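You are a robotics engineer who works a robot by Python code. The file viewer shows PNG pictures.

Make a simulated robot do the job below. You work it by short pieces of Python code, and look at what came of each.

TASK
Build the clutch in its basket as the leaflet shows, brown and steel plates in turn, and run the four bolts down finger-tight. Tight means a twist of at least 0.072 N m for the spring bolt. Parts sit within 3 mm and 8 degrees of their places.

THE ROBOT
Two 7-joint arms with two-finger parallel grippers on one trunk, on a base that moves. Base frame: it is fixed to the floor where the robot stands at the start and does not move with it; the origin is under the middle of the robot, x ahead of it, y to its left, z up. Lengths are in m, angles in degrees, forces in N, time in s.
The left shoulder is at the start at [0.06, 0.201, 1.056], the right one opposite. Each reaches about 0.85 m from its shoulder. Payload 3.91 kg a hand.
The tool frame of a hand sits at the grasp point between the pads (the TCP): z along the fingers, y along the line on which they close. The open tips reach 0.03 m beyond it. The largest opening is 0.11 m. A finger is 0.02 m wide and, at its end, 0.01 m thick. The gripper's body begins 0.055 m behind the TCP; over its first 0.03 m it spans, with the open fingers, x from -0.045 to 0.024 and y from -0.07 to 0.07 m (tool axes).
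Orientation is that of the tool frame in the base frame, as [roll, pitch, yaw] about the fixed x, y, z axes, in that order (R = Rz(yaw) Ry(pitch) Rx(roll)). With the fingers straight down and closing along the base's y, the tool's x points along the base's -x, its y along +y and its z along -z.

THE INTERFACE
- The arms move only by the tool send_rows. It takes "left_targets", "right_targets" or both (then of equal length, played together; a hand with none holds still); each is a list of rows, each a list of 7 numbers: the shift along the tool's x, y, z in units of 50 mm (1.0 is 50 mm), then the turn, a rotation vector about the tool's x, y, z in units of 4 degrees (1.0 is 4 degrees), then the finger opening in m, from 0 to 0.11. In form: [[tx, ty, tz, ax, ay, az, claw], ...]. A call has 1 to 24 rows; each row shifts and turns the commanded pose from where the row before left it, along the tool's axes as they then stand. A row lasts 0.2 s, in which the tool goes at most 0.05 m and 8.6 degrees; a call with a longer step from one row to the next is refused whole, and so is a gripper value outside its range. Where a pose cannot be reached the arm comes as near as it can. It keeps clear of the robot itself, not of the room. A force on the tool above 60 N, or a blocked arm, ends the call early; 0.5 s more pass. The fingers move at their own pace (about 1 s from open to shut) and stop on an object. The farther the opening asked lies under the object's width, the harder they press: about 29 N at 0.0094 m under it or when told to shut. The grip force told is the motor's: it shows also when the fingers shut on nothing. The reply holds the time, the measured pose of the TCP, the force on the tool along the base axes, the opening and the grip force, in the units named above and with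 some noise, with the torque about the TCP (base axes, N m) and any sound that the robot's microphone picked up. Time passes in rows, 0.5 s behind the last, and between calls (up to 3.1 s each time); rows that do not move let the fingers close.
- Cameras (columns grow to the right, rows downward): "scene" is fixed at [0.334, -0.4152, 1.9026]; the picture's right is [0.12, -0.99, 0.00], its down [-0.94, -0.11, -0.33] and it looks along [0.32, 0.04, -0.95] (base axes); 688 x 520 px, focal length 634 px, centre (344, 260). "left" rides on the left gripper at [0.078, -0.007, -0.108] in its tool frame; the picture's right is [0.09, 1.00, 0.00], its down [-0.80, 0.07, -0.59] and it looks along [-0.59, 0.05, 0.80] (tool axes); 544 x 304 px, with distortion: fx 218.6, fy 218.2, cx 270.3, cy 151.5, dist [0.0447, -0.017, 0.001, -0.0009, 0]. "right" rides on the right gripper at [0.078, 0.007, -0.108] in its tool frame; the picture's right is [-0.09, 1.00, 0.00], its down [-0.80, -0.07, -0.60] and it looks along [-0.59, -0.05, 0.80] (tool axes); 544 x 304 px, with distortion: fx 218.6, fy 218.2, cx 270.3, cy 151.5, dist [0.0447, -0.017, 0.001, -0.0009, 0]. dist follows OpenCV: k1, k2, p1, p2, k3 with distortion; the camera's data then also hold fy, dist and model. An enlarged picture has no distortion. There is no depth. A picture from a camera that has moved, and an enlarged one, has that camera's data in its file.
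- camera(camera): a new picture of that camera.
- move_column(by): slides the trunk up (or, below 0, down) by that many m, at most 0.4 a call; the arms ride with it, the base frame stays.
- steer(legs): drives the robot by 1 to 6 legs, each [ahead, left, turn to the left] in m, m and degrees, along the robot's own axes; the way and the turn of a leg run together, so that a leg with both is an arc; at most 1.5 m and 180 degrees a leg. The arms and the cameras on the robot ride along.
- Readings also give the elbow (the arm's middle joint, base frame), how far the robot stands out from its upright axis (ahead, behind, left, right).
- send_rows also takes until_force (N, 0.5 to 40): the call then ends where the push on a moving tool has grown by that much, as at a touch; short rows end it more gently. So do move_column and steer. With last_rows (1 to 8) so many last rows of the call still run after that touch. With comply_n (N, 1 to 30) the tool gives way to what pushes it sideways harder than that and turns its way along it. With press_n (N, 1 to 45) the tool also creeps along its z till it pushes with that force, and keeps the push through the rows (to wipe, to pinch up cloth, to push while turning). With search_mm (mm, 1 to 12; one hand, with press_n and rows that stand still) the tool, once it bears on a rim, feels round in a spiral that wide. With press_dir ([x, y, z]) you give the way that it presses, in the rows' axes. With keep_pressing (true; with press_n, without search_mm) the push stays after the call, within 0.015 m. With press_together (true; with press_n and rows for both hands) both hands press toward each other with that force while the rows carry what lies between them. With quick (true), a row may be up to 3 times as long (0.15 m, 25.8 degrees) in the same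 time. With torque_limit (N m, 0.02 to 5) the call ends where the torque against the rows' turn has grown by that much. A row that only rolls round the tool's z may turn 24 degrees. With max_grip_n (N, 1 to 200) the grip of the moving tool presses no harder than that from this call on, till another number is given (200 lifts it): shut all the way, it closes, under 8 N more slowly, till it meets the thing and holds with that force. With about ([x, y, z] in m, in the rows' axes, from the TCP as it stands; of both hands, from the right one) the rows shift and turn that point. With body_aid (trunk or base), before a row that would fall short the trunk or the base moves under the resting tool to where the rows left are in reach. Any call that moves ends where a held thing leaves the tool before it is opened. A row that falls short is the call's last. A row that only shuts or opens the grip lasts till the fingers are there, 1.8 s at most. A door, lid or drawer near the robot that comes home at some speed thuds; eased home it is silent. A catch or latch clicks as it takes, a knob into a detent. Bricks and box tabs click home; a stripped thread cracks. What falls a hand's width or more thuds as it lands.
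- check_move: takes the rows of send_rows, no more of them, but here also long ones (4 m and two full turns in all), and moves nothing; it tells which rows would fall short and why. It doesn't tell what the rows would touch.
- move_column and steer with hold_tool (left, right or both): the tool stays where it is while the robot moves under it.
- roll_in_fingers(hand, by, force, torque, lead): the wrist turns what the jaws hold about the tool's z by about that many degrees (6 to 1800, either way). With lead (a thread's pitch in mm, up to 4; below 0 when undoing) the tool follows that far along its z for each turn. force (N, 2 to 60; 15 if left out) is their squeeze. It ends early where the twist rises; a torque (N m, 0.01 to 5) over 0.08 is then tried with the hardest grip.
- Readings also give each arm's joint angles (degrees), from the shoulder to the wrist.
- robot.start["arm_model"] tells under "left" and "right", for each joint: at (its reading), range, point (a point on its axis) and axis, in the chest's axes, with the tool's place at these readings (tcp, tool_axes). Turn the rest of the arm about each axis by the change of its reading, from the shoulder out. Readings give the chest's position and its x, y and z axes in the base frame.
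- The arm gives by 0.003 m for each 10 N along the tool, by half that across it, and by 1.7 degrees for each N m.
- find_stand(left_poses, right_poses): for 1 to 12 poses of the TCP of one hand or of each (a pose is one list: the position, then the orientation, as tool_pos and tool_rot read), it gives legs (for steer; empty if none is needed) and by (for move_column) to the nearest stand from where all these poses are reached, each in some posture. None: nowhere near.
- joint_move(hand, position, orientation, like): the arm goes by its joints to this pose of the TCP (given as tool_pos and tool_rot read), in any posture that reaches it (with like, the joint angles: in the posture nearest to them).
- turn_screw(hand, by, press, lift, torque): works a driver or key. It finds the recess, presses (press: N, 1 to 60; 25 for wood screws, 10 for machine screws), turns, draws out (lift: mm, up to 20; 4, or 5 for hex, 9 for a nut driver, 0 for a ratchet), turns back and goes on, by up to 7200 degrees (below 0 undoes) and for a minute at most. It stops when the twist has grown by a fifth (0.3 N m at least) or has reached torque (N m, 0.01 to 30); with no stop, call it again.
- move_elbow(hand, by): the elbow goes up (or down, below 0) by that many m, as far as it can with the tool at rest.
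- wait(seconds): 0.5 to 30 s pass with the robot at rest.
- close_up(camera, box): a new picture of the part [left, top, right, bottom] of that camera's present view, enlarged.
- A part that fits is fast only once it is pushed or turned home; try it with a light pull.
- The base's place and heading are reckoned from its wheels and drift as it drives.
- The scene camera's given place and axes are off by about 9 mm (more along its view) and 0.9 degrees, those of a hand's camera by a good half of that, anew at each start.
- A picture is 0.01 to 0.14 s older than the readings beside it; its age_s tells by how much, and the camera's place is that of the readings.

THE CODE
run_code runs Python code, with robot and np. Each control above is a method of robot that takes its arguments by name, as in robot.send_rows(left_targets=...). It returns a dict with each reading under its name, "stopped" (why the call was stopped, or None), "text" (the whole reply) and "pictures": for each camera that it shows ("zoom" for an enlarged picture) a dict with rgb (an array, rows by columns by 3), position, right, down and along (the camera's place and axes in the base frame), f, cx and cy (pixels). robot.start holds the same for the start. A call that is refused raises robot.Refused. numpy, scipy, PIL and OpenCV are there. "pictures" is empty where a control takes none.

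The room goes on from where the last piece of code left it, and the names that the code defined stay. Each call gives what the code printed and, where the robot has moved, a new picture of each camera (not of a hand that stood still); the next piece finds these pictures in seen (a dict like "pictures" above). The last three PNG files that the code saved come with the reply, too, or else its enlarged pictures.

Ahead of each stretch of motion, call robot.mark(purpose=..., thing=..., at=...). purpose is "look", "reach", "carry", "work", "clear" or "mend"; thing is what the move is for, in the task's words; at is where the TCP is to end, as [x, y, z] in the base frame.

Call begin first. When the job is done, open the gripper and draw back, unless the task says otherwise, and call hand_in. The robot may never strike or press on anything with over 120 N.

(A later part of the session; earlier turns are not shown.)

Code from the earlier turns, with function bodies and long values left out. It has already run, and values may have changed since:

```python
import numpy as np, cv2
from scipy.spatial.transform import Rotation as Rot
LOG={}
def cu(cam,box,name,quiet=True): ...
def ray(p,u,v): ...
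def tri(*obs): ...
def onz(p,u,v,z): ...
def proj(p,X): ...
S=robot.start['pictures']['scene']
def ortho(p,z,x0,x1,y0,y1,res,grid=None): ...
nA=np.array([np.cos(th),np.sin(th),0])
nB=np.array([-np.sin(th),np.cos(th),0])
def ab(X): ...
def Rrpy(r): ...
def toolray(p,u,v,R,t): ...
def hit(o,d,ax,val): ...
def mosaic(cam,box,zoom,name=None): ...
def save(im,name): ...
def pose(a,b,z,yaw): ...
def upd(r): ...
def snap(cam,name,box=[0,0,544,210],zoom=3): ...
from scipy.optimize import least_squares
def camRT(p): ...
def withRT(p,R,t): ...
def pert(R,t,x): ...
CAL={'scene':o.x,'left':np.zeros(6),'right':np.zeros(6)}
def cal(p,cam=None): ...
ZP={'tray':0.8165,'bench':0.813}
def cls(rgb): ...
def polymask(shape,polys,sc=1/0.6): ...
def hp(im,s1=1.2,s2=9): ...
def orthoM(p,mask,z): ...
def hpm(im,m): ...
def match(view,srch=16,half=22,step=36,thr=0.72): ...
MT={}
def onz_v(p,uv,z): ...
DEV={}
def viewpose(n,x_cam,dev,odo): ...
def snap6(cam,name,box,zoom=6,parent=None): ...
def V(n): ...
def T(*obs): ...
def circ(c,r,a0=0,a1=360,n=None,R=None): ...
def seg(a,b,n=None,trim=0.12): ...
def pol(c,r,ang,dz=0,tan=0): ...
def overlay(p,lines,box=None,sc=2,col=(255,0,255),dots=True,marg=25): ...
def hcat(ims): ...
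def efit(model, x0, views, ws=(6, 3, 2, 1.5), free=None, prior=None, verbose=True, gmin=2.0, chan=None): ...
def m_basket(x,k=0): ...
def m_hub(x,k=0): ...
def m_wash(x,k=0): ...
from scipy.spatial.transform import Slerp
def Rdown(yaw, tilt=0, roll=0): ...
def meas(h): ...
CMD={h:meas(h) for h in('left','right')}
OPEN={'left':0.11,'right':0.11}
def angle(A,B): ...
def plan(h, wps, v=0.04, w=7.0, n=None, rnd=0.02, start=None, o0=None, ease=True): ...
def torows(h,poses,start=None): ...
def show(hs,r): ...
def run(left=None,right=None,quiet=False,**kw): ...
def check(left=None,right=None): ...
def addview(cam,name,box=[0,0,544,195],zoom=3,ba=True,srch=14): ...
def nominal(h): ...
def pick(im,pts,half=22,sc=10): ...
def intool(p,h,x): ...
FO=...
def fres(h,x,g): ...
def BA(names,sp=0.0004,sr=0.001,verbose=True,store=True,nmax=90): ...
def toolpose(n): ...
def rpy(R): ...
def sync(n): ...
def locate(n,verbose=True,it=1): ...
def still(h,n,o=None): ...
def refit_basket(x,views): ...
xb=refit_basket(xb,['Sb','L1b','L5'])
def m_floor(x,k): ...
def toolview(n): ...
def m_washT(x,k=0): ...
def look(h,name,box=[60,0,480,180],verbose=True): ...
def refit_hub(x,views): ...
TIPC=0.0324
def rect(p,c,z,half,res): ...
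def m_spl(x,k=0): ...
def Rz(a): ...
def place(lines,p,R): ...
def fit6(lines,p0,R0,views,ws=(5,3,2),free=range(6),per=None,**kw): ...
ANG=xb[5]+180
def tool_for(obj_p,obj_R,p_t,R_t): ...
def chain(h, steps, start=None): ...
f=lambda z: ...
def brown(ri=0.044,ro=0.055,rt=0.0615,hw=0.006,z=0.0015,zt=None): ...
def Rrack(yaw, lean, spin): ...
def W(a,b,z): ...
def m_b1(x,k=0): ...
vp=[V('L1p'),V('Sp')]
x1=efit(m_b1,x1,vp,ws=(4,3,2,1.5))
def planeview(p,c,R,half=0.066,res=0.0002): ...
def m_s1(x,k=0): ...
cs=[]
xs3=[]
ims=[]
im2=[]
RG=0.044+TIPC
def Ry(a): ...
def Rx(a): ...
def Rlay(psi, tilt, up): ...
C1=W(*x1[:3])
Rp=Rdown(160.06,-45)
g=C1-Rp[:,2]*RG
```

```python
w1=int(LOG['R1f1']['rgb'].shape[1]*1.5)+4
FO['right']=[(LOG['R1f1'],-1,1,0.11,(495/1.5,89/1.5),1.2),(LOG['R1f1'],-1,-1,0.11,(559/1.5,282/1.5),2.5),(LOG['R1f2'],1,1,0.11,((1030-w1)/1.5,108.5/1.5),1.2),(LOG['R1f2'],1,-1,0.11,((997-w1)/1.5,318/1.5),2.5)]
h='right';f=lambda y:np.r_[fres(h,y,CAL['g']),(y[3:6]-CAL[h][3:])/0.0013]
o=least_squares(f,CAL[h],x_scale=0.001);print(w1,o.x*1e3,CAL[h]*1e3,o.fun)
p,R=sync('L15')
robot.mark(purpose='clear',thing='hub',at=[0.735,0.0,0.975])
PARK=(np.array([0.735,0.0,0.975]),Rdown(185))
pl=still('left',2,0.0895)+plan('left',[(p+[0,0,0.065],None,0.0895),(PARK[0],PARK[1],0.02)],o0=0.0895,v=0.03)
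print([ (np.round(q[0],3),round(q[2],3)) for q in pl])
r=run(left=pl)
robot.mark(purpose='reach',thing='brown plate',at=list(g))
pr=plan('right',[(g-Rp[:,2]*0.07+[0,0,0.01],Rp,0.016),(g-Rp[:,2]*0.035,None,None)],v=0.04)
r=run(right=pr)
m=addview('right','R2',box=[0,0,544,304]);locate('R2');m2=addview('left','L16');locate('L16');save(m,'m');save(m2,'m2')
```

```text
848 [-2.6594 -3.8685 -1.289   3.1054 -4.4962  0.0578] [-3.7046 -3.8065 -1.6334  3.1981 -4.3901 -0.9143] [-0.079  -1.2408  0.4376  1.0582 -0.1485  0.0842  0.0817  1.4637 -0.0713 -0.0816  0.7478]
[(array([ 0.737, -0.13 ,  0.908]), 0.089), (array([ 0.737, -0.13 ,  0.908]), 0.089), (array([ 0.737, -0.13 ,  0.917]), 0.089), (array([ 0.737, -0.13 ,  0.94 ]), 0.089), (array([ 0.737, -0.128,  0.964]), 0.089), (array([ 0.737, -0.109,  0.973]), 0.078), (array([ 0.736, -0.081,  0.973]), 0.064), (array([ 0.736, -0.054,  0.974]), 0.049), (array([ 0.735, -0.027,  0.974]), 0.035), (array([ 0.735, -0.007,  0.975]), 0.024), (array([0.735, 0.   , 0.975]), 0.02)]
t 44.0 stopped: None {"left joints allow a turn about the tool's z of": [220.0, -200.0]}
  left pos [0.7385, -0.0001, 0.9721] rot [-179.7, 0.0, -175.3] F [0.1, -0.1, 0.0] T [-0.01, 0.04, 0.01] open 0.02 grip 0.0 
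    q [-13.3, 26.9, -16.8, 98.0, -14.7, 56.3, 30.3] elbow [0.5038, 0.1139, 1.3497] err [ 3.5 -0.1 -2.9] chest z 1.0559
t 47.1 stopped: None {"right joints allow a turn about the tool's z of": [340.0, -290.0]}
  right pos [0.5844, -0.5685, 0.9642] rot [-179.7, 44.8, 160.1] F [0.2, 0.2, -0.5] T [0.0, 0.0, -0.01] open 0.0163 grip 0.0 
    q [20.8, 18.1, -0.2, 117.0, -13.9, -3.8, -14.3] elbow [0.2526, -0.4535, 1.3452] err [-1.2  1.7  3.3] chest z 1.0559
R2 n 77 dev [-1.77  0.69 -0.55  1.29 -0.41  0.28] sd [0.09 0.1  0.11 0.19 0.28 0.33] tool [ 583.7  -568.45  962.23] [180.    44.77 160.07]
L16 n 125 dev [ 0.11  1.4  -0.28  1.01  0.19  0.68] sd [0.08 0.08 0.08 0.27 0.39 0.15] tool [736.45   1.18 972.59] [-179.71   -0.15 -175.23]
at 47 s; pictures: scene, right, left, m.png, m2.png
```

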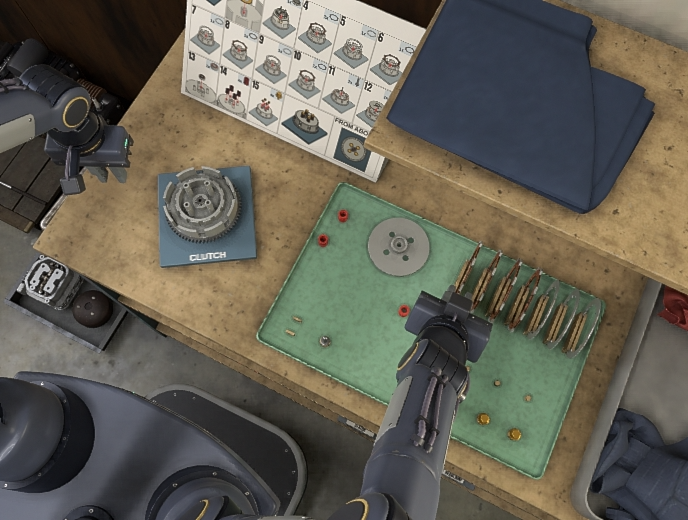

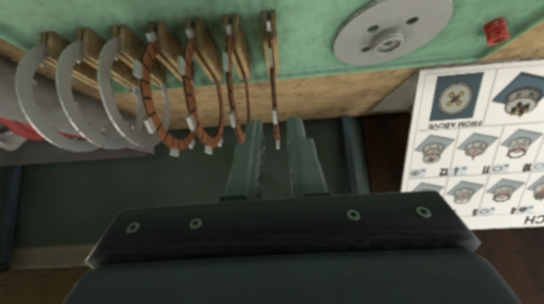

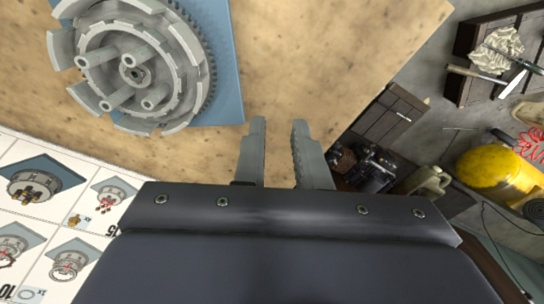

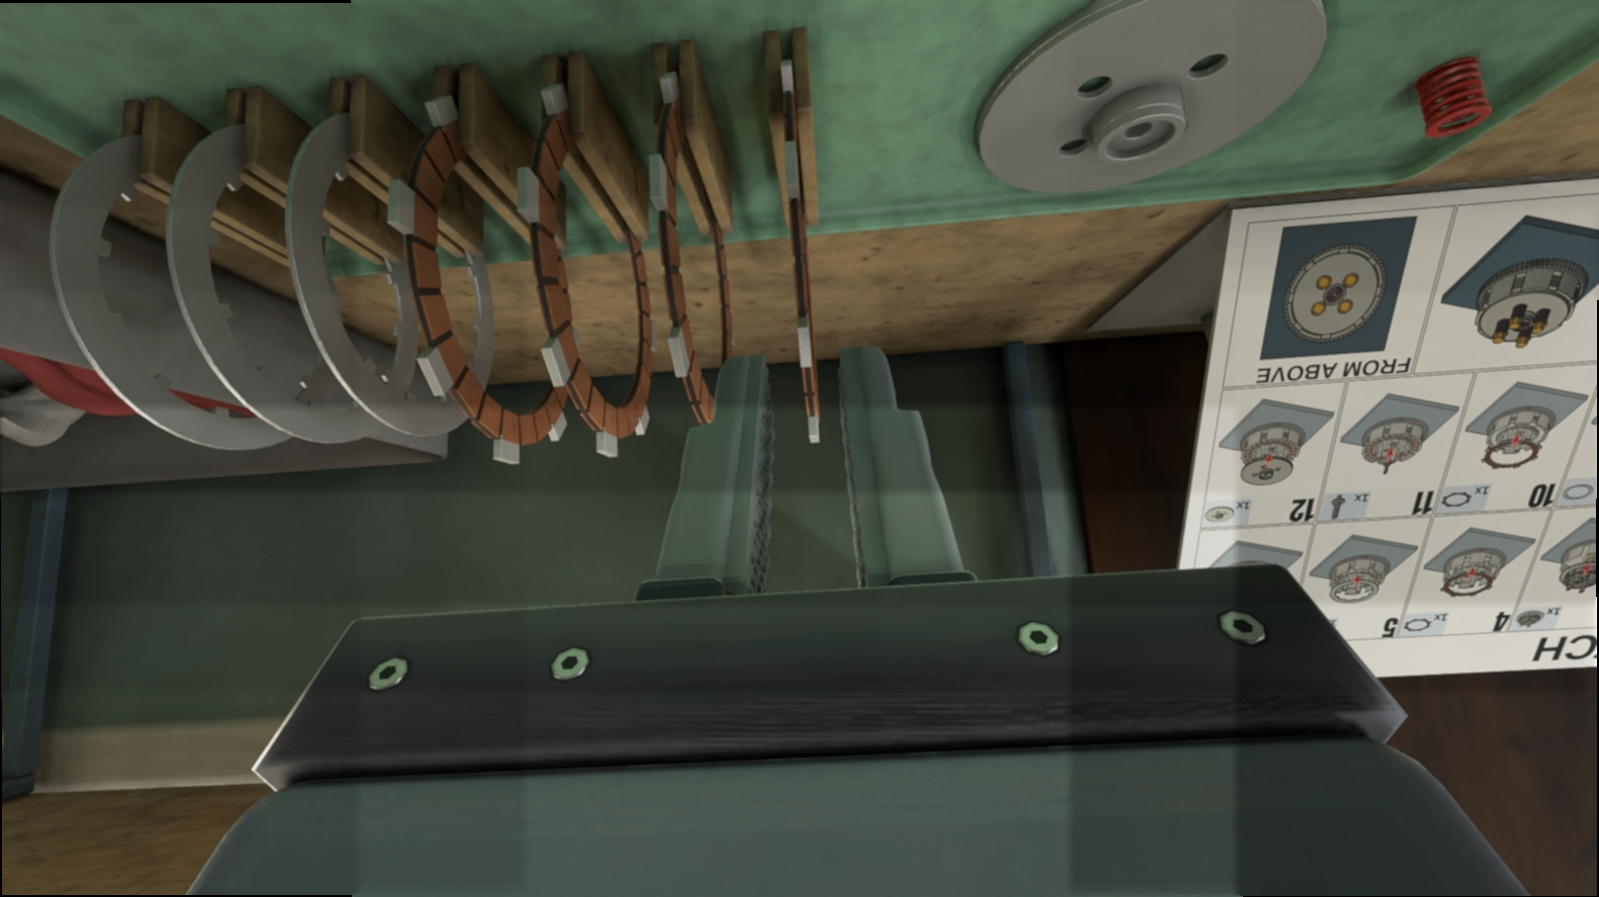

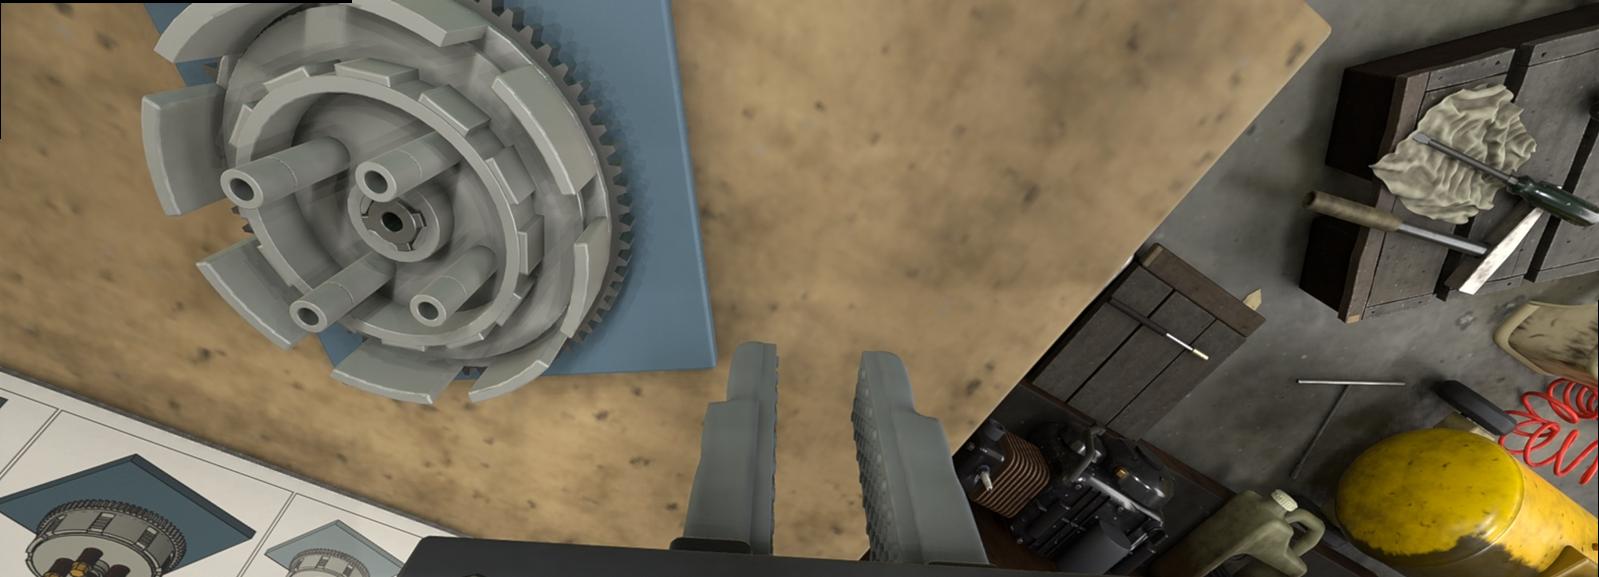

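```python
snap6('right','R2f',[232,100,323,151],parent='R2')
im=LOG['R2f']['rgb'];save(np.clip(cv2.resize(im,None,fx=3,fy=3,interpolation=cv2.INTER_CUBIC)*1.8,0,255).astype(np.uint8),'m')
for uv in[(35,790),(250,786)]:
    o,d=ray(V('R2'),*uv)
    for aw in(1.15,1.17,1.19): print(aw,ab(o+d*(aw-o@nA)/(d@nA)))
for uv in[(1090,340),(500,382)]: print('bench back',ab(onz(V('R2'),*uv,ZP['bench'])))
for z in(1.12,1.14,1.16,1.18): print(z,ab(onz(cal(S,'scene'),368,140,z)),ab(onz(cal(S,'scene'),600,28,z)))
z=cu('left',[0,160,140,304],'leaf2');save(np.rot90(cv2.resize(z['rgb'],None,fx=2,fy=2,interpolation=cv2.INTER_CUBIC),2).copy(),'m2')
```

```text
1.15 [ 1.15   -1.0507  1.1414]
1.17 [ 1.17   -1.0766  1.1473]
1.19 [ 1.19   -1.1026  1.1532]
1.15 [ 1.15   -0.8528  1.1446]
1.17 [ 1.17   -0.8715  1.1506]
1.19 [ 1.19   -0.8902  1.1567]
bench back [ 1.1566 -0.1238  0.8168]
bench back [ 1.1379 -0.6321  0.8168]
1.12 [ 0.8496 -0.1397  1.12  ] [ 1.1673 -0.3703  1.12  ]
1.14 [ 0.8393 -0.1434  1.14  ] [ 1.1487 -0.3681  1.14  ]
1.16 [ 0.8289 -0.1471  1.16  ] [ 1.1302 -0.3658  1.16  ]
1.18 [ 0.8186 -0.1507  1.18  ] [ 1.1117 -0.3636  1.18  ]
at 47 s; pictures: m.png, leaf2.png, m2.png
```

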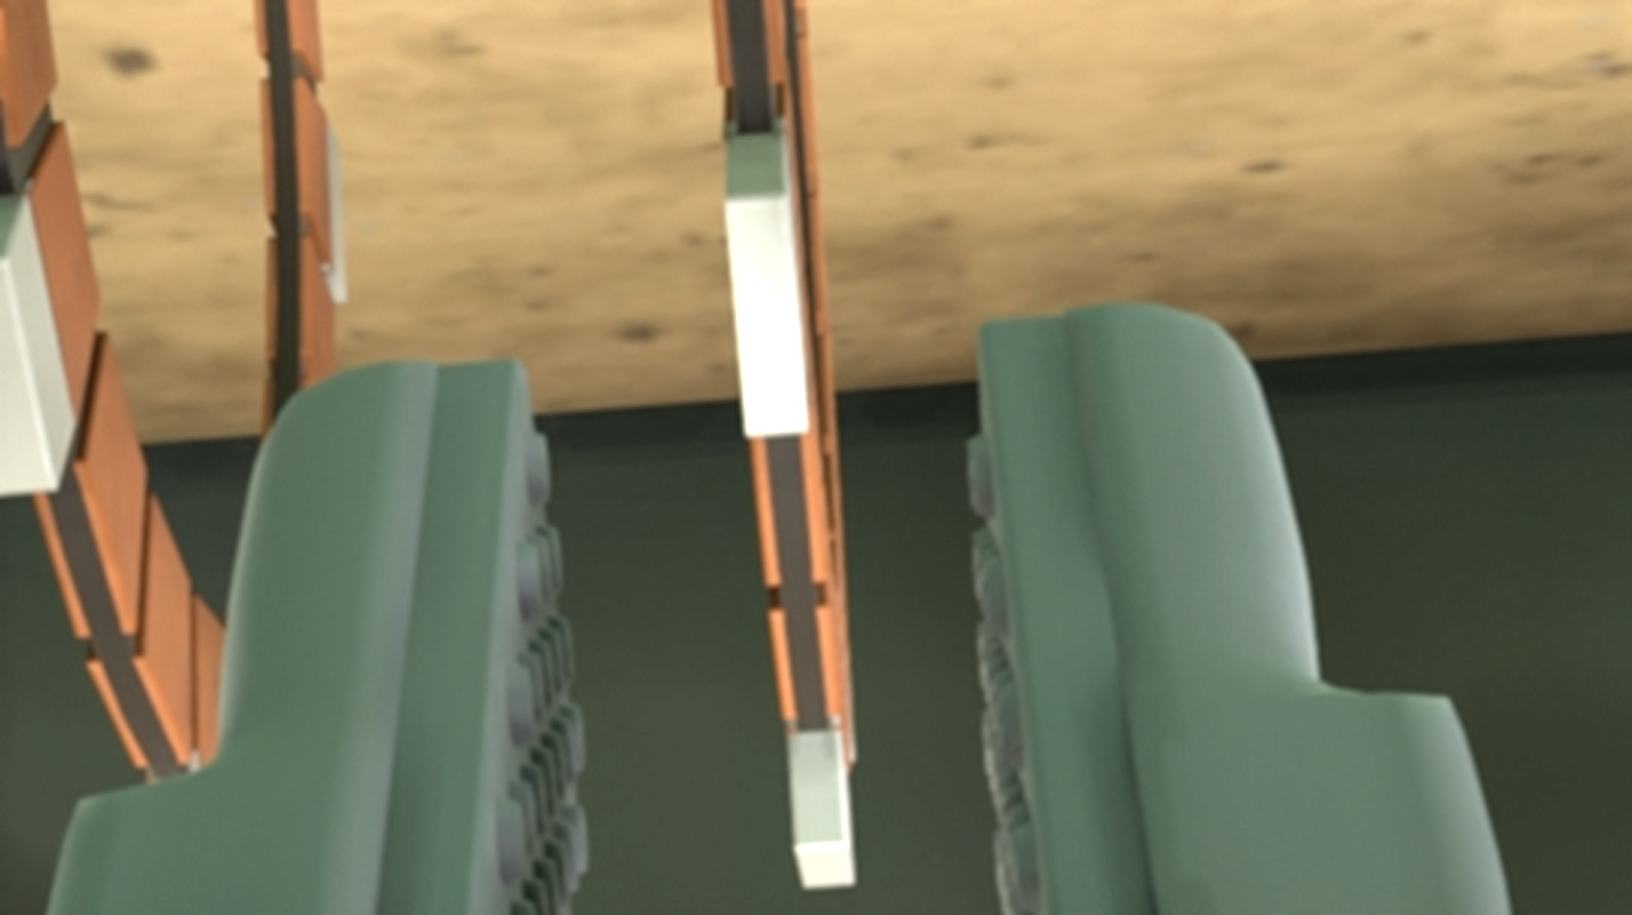

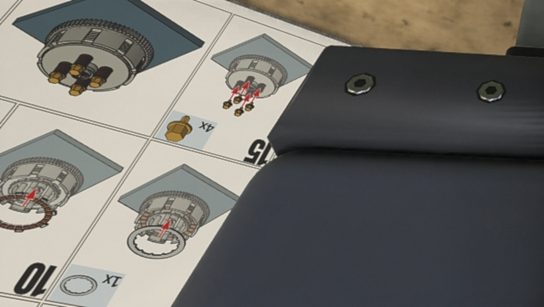

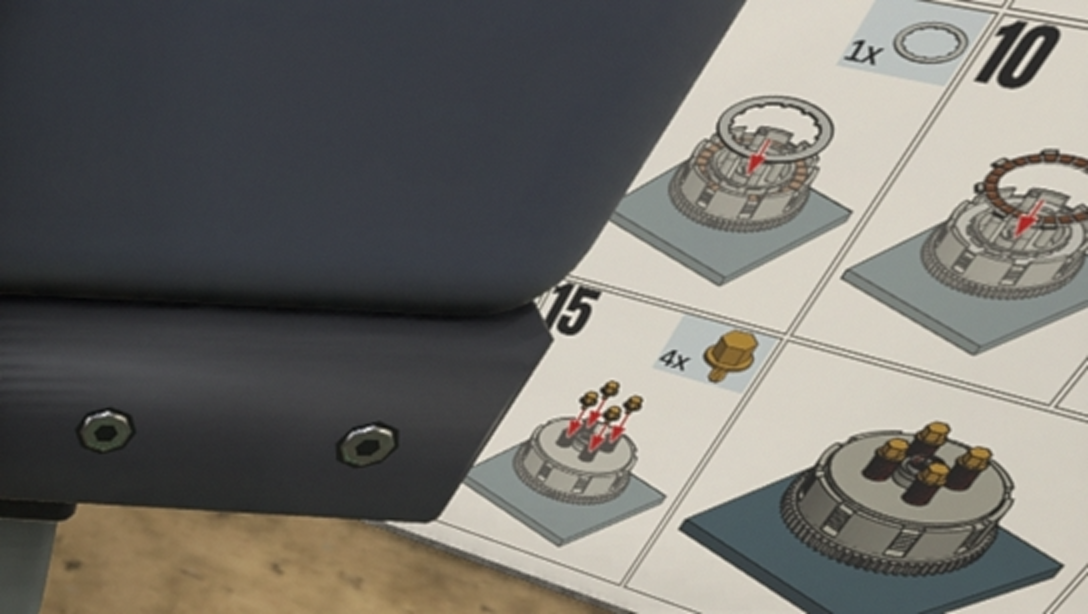

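```python
FO['right']+=[(LOG['R2f'],-1,1,0.016,(519/3,359/3),1),(LOG['R2f'],1,1,0.016,(979/3,323/3),1)]
true={n:camRT(V(n)) for n in('R1','R2')}
def devs(y):
    o=[]
    for n,(R,t) in true.items():
        Rg_,tg=pert(*camRT(LOG[n]),y);o+=[(t-tg)/0.0009,Rot.from_matrix(R@Rg_.T).as_rotvec()/0.0013]
    return np.concatenate(o)
o=least_squares(lambda y:np.r_[fres('right',y,CAL['g']),devs(y)],CAL['right'],x_scale=0.001);print(o.x*1e3,o.fun)
CAL['right']=o.x
for n in('R0','R1','R2'): DEV.pop(n);locate(n)
snap6('right','R2p',[15,0,290,160],parent='R2')
def brownL(ri=0.044,ro=0.055,rt=0.061,hw=0.006,ht=0.0015,tabs=range(8),face=1,inner=(0,357),arcs=None,ends=True,sides=True):
    L=[]
    if inner: L.append(circ([0,0,face*ht],ri,*inner))
    for i in (tabs if arcs is None else arcs): L.append(circ([0,0,face*ht],ro,45*i+9,45*i+36,12))
    for i in tabs:
        a=45*i;c=[0,0,face*ht]
        L.append(seg(pol(c,rt,a,tan=-hw),pol(c,rt,a,tan=hw),8))
        if sides: L+=[seg(pol(c,ro+0.0005,a,tan=s*hw),pol(c,rt,a,tan=s*hw),5) for s in(1,-1)]
    return L
def tabends(idx,rt=0.061,hw=0.006,ht=0.0015):
    L=[]
    for i in idx:
        P=[pol([0,0,sz*ht],rt,45*i,tan=s*hw) for sz,s in((1,1),(1,-1),(-1,-1),(-1,1))]
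        L+=[seg(P[j],P[(j+1)%4],6 if j%2==0 else 3,0.2) for j in range(4)]
    return L
BR=[]
for i in range(4):
    c=C1+i*0.035*np.array([-np.sin(np.radians(19.94)),-np.cos(np.radians(19.94)),0]);R=Rrack(-19.94,0,0)
    per=[tabends([-1,0,1]),tabends([-1,-2]),brownL(tabs=[-1,0,1,2],inner=(-40,110),arcs=[-1,0,1])]
    vs=[V('Sp'),V('R2p'),V('L1p')]
    if i>1: per=per[:2];vs=vs[:2]
    c,R=fit6(None,c,R,vs,ws=(5,3,2,1.5),per=per);BR.append((c,R))
    print(ab(c)*1e3,np.degrees(Rot.from_matrix(Rrack(-19.94,0,0).T@R).as_rotvec()))
L=sum([place(tabends([-2,-1,0,1]),*b) for b in BR],[])
save(hcat([overlay(V('Sp'),L,sc=1.5),overlay(V('R2p'),L,sc=1.1)]),'m')
p,R=toolpose('R2');print('plate centre in tool',R.T@(BR[0][0]-p)*1e3,'normal',R.T@BR[0][1][:,2])
```

```text
[-2.6509 -3.967  -1.2472  2.9108 -4.2059  0.4974] [-0.6598 -0.6558  0.1986  1.3301 -0.5298  0.3629 -0.0828  1.5899  4.2326 -0.5804 -2.9147 -0.1797 -0.6698 -1.1449  0.0798 -0.6997  0.3507  0.164
 -2.8185 -0.2139 -0.4205  0.0794  0.32    0.2569]
R0 n 147 dev [-0.3  -0.92  0.75 -1.08  0.78  1.76] sd [0.12 0.08 0.12 0.12 0.35 0.1 ] tool [ 284.99 -428.56 1135.92] [ 179.98   -0.04 -179.88]
R1 n 200 dev [-0.66 -1.05  0.11 -1.01  0.45  0.2 ] sd [0.06 0.09 0.06 0.17 0.13 0.09] tool [ 346.02 -572.76 1136.06] [179.9   -0.17 160.91]
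R2 n 77 dev [-2.5  -0.17 -0.46  0.12  0.35  0.35] sd [0.09 0.1  0.11 0.19 0.28 0.33] tool [ 582.96 -569.3   962.31] [-179.89   44.75  160.15]
fit: n 284, med 0.40 px, inliers 0.73
[ 818.112  -349.6958  882.0945] [ 0.0259 -0.0806 -0.0043]
fit: n 256, med 0.35 px, inliers 0.78
[ 817.66   -384.9931  882.0979] [ 0.1061 -0.3292 -0.024 ]
fit: n 81, med 0.29 px, inliers 0.89
[ 817.4328 -420.3034  882.3061] [ 0.1587 -0.5966 -0.2898]
fit: n 87, med 0.20 px, inliers 0.98
[ 816.8406 -455.0997  882.2912] [ 0.1622 -0.2594 -0.2202]
plate centre in tool [ -1.4552   0.2115 114.3935] normal [ 0.0001  1.     -0.    ]
at 47 s; pictures: m.png
```

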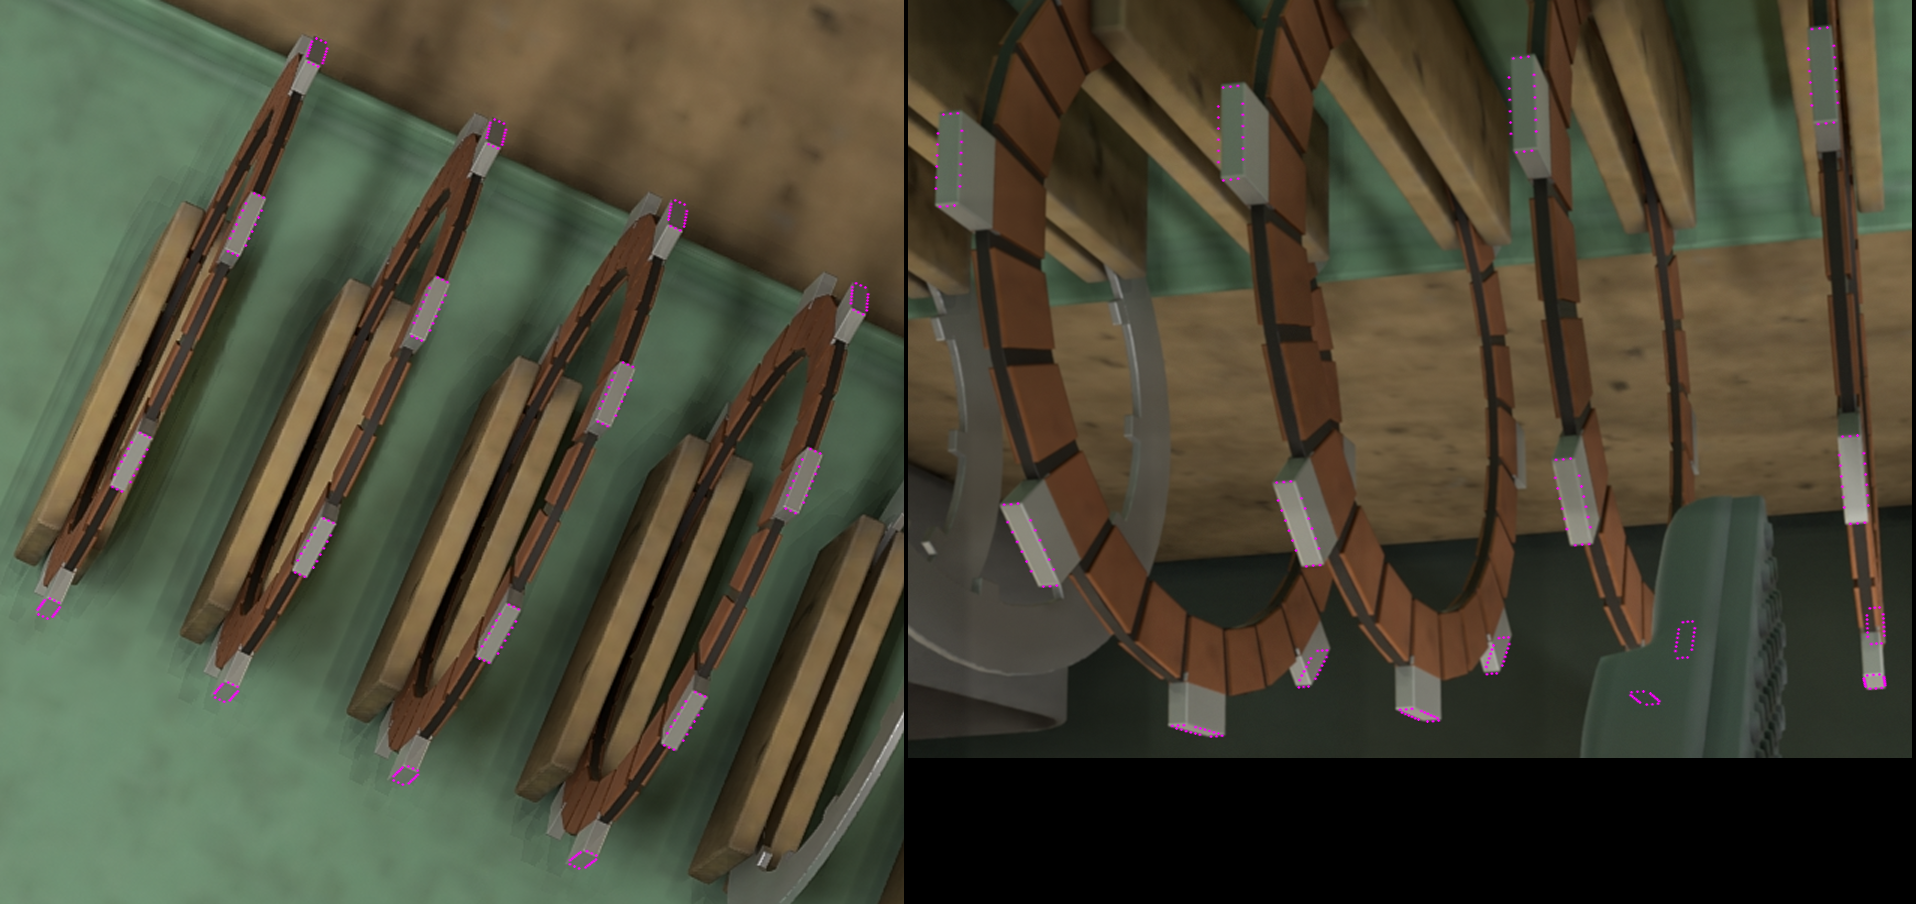

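```python
sync('R2')
def grasp_pose(c,R,deg=45):
    # R: plate frame (x up, z normal +b, y = z cross x); come from the robot's side, deg from the top
    u=R@np.array([np.cos(np.radians(deg)),-np.sin(np.radians(deg)),0]);z=-u;y=R[:,2]
    Rt=np.stack([np.cross(y,z),y,z],1);return c+u*RG,Rt
g,Rg=grasp_pose(*BR[0]);print(g,rpy(Rg))
pl=plan('right',[(g-Rg[:,2]*0.018,Rg,0.014),(g,None,0.010)],v=0.02)+[(g,Rg,0.0)]*3
r=run(right=pl,max_grip_n=200)
snap('right','R3',[60,0,480,160]);MT['R3']=match(V('R3'),srch=8,thr=0.75);p,R=locate('R3')
print('plate centre in tool',R.T@(BR[0][0]-p)*1e3)
snap6('right','R3f',[225,0,325,195],parent='R3');save(np.clip(LOG['R3f']['rgb']*1.4,0,255).astype(np.uint8),'m')
```

```text
[ 0.6089 -0.5785  0.9361] [-179.8861   45.0042  160.1665]
t 48.8 stopped: None {'left_mean force': [0.11, -0.04, 0.04], 'right_mean force': [-0.23, -0.43, -0.15], "right joints allow a turn about the tool's z of": [340.0, -290.0]}
  right pos [0.6104, -0.5778, 0.9378] rot [-179.7, 45.4, 160.3] F [-0.3, -0.6, -0.1] T [-0.06, 0.08, -0.01] open 0.0018 grip 29.3 
    q [19.3, 25.3, -2.0, 112.8, -13.1, -7.5, -14.6] elbow [0.286, -0.4672, 1.3274] err [1.5 0.7 1.7] chest z 1.0559
R3 n 47 dev [-2.71 -0.39 -0.3  -0.83  0.13  2.32] sd [0.11 0.09 0.12 0.26 0.37 0.39] tool [ 609.09 -577.66  935.21] [-179.73   45.36  160.29]
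plate centre in tool [-0.2592 -0.7727 75.8632]
at 49 s; pictures: scene, right, m.png
```

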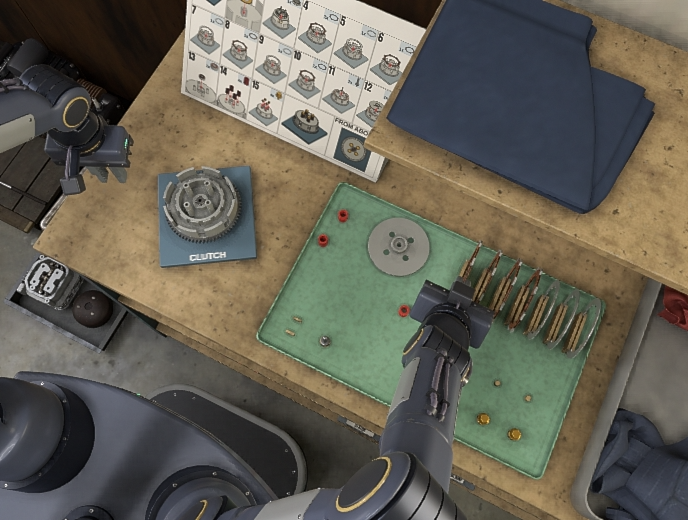

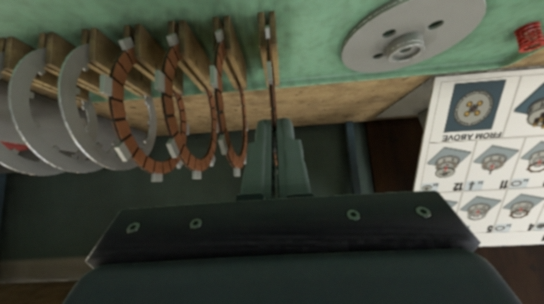

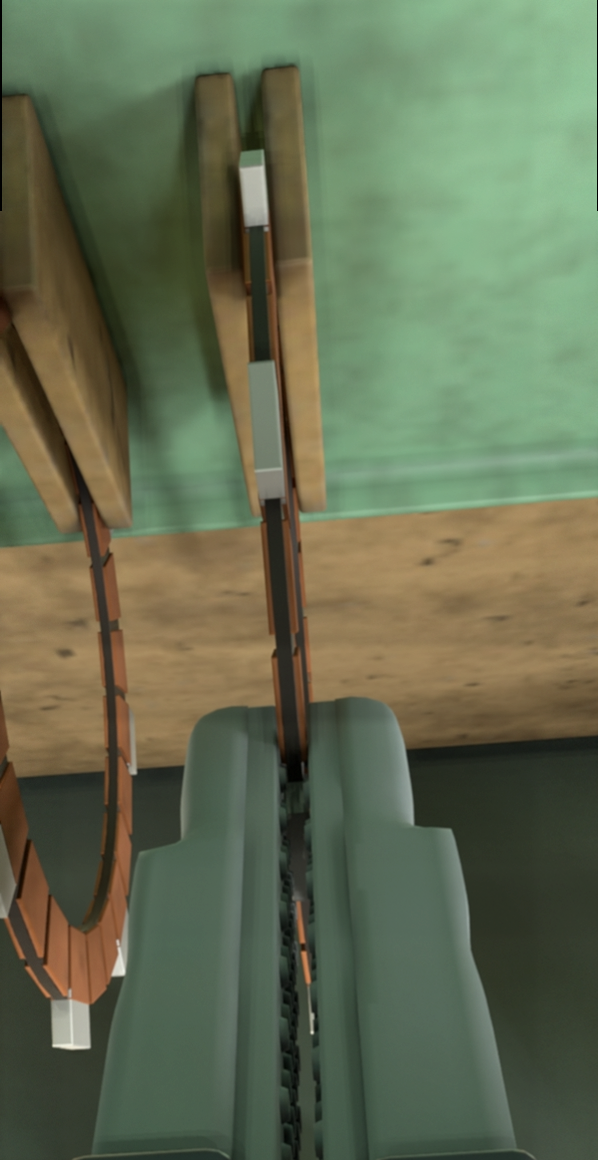

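```python
from scipy.spatial import cKDTree
def boxpts(lo,hi,s=0.008):
    g=[np.linspace(a,b,max(2,int((b-a)/s)+1)) for a,b in zip(lo,hi)];P=np.stack(np.meshgrid(*g,indexing='ij'),-1).reshape(-1,3)
    return P[(np.isclose(P,lo)|np.isclose(P,hi)).any(1)]
def cyl(c,r,z0,z1,s=0.004):
    return np.vstack([circ([c[0],c[1],z],r,0,360,max(8,int(6.3*r/s))) for z in np.linspace(z0,z1,max(2,int((z1-z0)/s)+1))]+[circ([c[0],c[1],z1],q,0,360,max(4,int(6.3*q/s))) for q in np.arange(0.001,r,s)])
def handpts(op,tips=True):
    P=[boxpts([-0.045,-0.07,-0.085],[0.024,0.07,-0.055]),boxpts([-0.05,-0.062,-0.14],[0.035,0.062,-0.085]),boxpts([0.03,-0.028,-0.135],[0.102,0.028,-0.09])]
    P+=[circ([0,0,z],0.052,0,360,30) for z in np.arange(-0.26,-0.13,0.012)]
    for s in(1,-1):
        for (x,t,z0,z1) in((0.016,0.016,-0.055,-0.02),(0.013,0.014,-0.02,0.008))+(((0.0105,0.010,0.008,TIPC),) if tips else ()):
            Q=boxpts([-x,op/2,z0],[x,op/2+t,z1],0.004);Q[:,1]*=s;P.append(Q)
    return np.vstack(P)
Sh=V('Sh');Sp=V('Sp');zt=ZP['tray']
SPR=[onz(Sh,408.5,143,zt+0.022),onz(Sh,288,292,zt+0.022),onz(Sh,777,717,zt+0.022),onz(Sp,281,843,zt+0.022)]
BOLT=[onz(Sp,*uv,zt+0.028) for uv in[(226,949),(410,1039),(596,1130),(784,1223)]]
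PUSH=onz(Sh,299,887,zt+0.04);PP=onz(Sh,743,339,zt+0.004);BRG=onz(Sh,912.5,779,zt+0.007)
print(np.array(SPR),np.array(BOLT),PUSH,PP,BRG)
bh=np.array([np.sin(np.radians(19.94)),np.cos(np.radians(19.94)),0])
RACKC=[C1-i*0.035*bh for i in range(7)]
OBS={'pp':np.vstack([cyl(PP,0.056,zt,zt+0.005),cyl(PP,0.015,zt,zt+0.018)]),'push':cyl(PUSH,0.009,zt,zt+0.042),'brg':cyl(BRG,0.011,zt,zt+0.007),
     'basket':np.vstack([cyl(xb,0.0615,0.84,0.8906),cyl(xb,0.07,0.835,0.858)]),'posts':np.vstack([cyl(pol(xb,0.025,ANG+45+90*i),0.005,0.89,0.911) for i in range(4)])}
for i in range(4): OBS['spr%d'%i]=cyl(SPR[i],0.0085,zt,zt+0.023);OBS['bolt%d'%i]=cyl(BOLT[i],0.01,zt,zt+0.03)
Rr=Rrack(-19.94,0,0)
RING=np.vstack([circ([0,0,z],r,0,360,100) for r in(0.044,0.05,0.055,0.061) for z in(-0.0015,0.0015)])
for i in range(7):
    c=RACKC[i].copy();OBS['plate%d'%i]=c-[0,0,0.006*(i>3)]+(RING*(1 if i<4 else 0.905))@Rr.T;c[2]=zt
    OBS['rack%d'%i]=c+boxpts([0,-0.036,-0.007],[0.038,0.036,0.007],0.004)@Rr.T
def abbox(lo,hi,s=0.015): P=boxpts(lo,hi,s);return P[:,:1]*nA+P[:,1:2]*nB+P[:,2:]*np.array([0,0,1.])
OBS['shelf']=abbox([0.82,-0.9,1.125],[1.1,-0.13,1.17]);OBS['tub']=abbox([0.57,-0.9,0.82],[1.1,-0.61,0.93]);OBS['leaflet']=abbox([0.93,-0.15,0.82],[0.96,0.33,1.15]);OBS['bench']=abbox([0.535,-0.65,0.80],[1.0,0.37,0.821],0.008)
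def clear(pl,held=None,skip=(),tips=True,top=4,other=None):
    O={k:v for k,v in OBS.items() if k not in skip}
    if other: O['other']=CMD[other][0]+handpts(OPEN[other])@CMD[other][1].T
    tr={k:cKDTree(v) for k,v in O.items()};out={}
    for i,(p,R,o) in enumerate(pl):
        for nm,P in(('hand',handpts(o,tips)),('held',held)):
            if P is None: continue
            Q=p+P@R.T
            for k,t in tr.items():
                d=t.query(Q,distance_upper_bound=0.06)[0].min()
                if d<out.get((nm,k),(9,))[0]: out[(nm,k)]=(d,i)
    print('clearance:',[(k,round(v[0]*1e3),v[1]) for k,v in sorted(out.items(),key=lambda kv:kv[1][0])[:top]])
PT=np.array([0,0,RG]);PRT=np.array([[0,1,0],[0,0,1],[1,0,0.]])
HELD=PT+RING@PRT.T
def plate_R(psi,tilt): return Rz(psi)@Ry(tilt)
def carry_plate(psi,zc,pt=PT,prt=PRT):
    p,R=CMD['right'];tp,tR=tool_for(np.array([xb[0],xb[1],zc]),plate_R(psi,10),pt,prt)
    mid=Slerp([0,1],Rot.from_matrix([R,tR]))
    up=max(0.05,0)
    return plan('right',[(p+[0,0,0.062],R,None),(p+(tp-p)*0.3*np.array([1,1,0])+[0,0,0.075],mid(0.25).as_matrix(),None),(tp+[-0.012,-0.035,0.05],tR,None),(tp+[0,0,0.035],None,None),(tp,None,None)],v=0.04,w=7.5,rnd=0.022)
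sync('R3');OBS.pop('plate0')
pl=carry_plate(ANG,0.908);clear(pl,HELD,top=9,other='left');check(right=pl)
print(np.round([np.r_[q[0],rpy(q[1])] for q in pl],3))
```

```text
[[ 0.7572 -0.3777  0.8428]
 [ 0.7059 -0.3477  0.8428]
 [ 0.5945 -0.502   0.8428]
 [ 0.4962 -0.5558  0.8428]] [[ 0.4648 -0.5421  0.8488]
 [ 0.4464 -0.5935  0.8488]
 [ 0.4281 -0.6449  0.8488]
 [ 0.4096 -0.6961  0.8488]] [ 0.5268 -0.3733  0.8608] [ 0.7135 -0.4837  0.8248] [ 0.5845 -0.5436  0.8278]
clearance: [(('held', 'rack0'), 1, 0), (('held', 'basket'), 6, 17), (('held', 'bench'), 13, 0), (('held', 'posts'), 13, 16), (('hand', 'basket'), 15, 17), (('hand', 'posts'), 22, 17), (('hand', 'plate1'), 24, 0), (('held', 'rack1'), 27, 0), (('held', 'plate1'), 33, 0)]
right 18 rows: every row is in reach
[[   0.609   -0.578    0.949 -179.728   45.361  160.289]
 [   0.609   -0.577    0.979 -179.773   45.362  160.251]
 [   0.612   -0.558    0.999  175.744   45.392  156.478]
 [   0.616   -0.521    1.003  167.297   44.882  149.382]
 [   0.621   -0.484    1.007  159.116   43.651  142.562]
 [   0.625   -0.448    1.009  151.194   41.697  136.052]
 [   0.628   -0.418    1.006  143.111   38.814  129.565]
 [   0.631   -0.388    1.001  135.688   35.229  123.811]
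 [   0.634   -0.359    0.997  129.038   31.109  118.888]
 [   0.637   -0.329    0.993  123.076   26.562  114.73 ]
 [   0.64    -0.3      0.989  117.698   21.678  111.25 ]
 [   0.642   -0.27     0.984  112.798   16.529  108.365]
 [   0.645   -0.241    0.98   108.278   11.174  106.002]
 [   0.648   -0.211    0.976  104.045    5.66   104.102]
 [   0.652   -0.181    0.97   100.584    0.837  102.81 ]
 [   0.661   -0.153    0.955  100.       0.     102.618]
 [   0.663   -0.147    0.932  100.       0.     102.618]
 [   0.663   -0.147    0.921  100.       0.     102.618]]
at 49 s; pictures: scene
```

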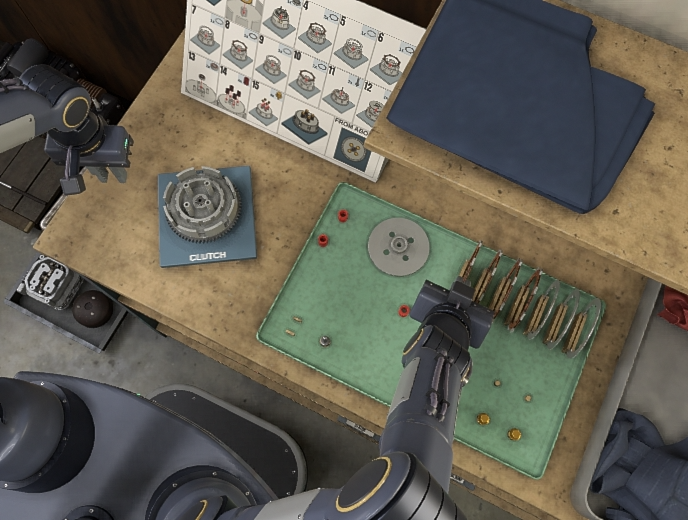

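```python
pl=carry_plate(ANG,0.914)
robot.mark(purpose='carry',thing='brown plate',at=list(pl[-1][0]-[0,0,0.018]))
r=run(right=pl)
def bviews(tag):
    mosaic('scene',[148,155,252,255],6,'S'+tag)
    snap6('left','L'+tag,[25,0,225,145],parent='L16')
    return V('S'+tag),V('L'+tag)
vs,vl=bviews('a1');m=snap('right','R4',[0,0,544,304])
save(vs,'m');save(vl,'m2');save(np.rot90(m['rgb'],1).copy(),'m3')
```

```text
t 52.8 stopped: None {"right joints allow a turn about the tool's z of": [200.0, -270.0]}
  right pos [0.6644, -0.1467, 0.9283] rot [99.9, -0.1, 102.7] F [-0.1, 0.0, -0.8] T [0.0, -0.02, 0.01] open 0.0018 grip 28.5 
    q [2.6, 70.9, 34.4, 127.3, -3.2, -78.8, 36.5] elbow [0.4942, -0.4368, 1.1557] err [ 1.4 -0.1  1. ] chest z 1.0566
at 53 s; pictures: scene, right, m.png, m2.png, m3.png
```

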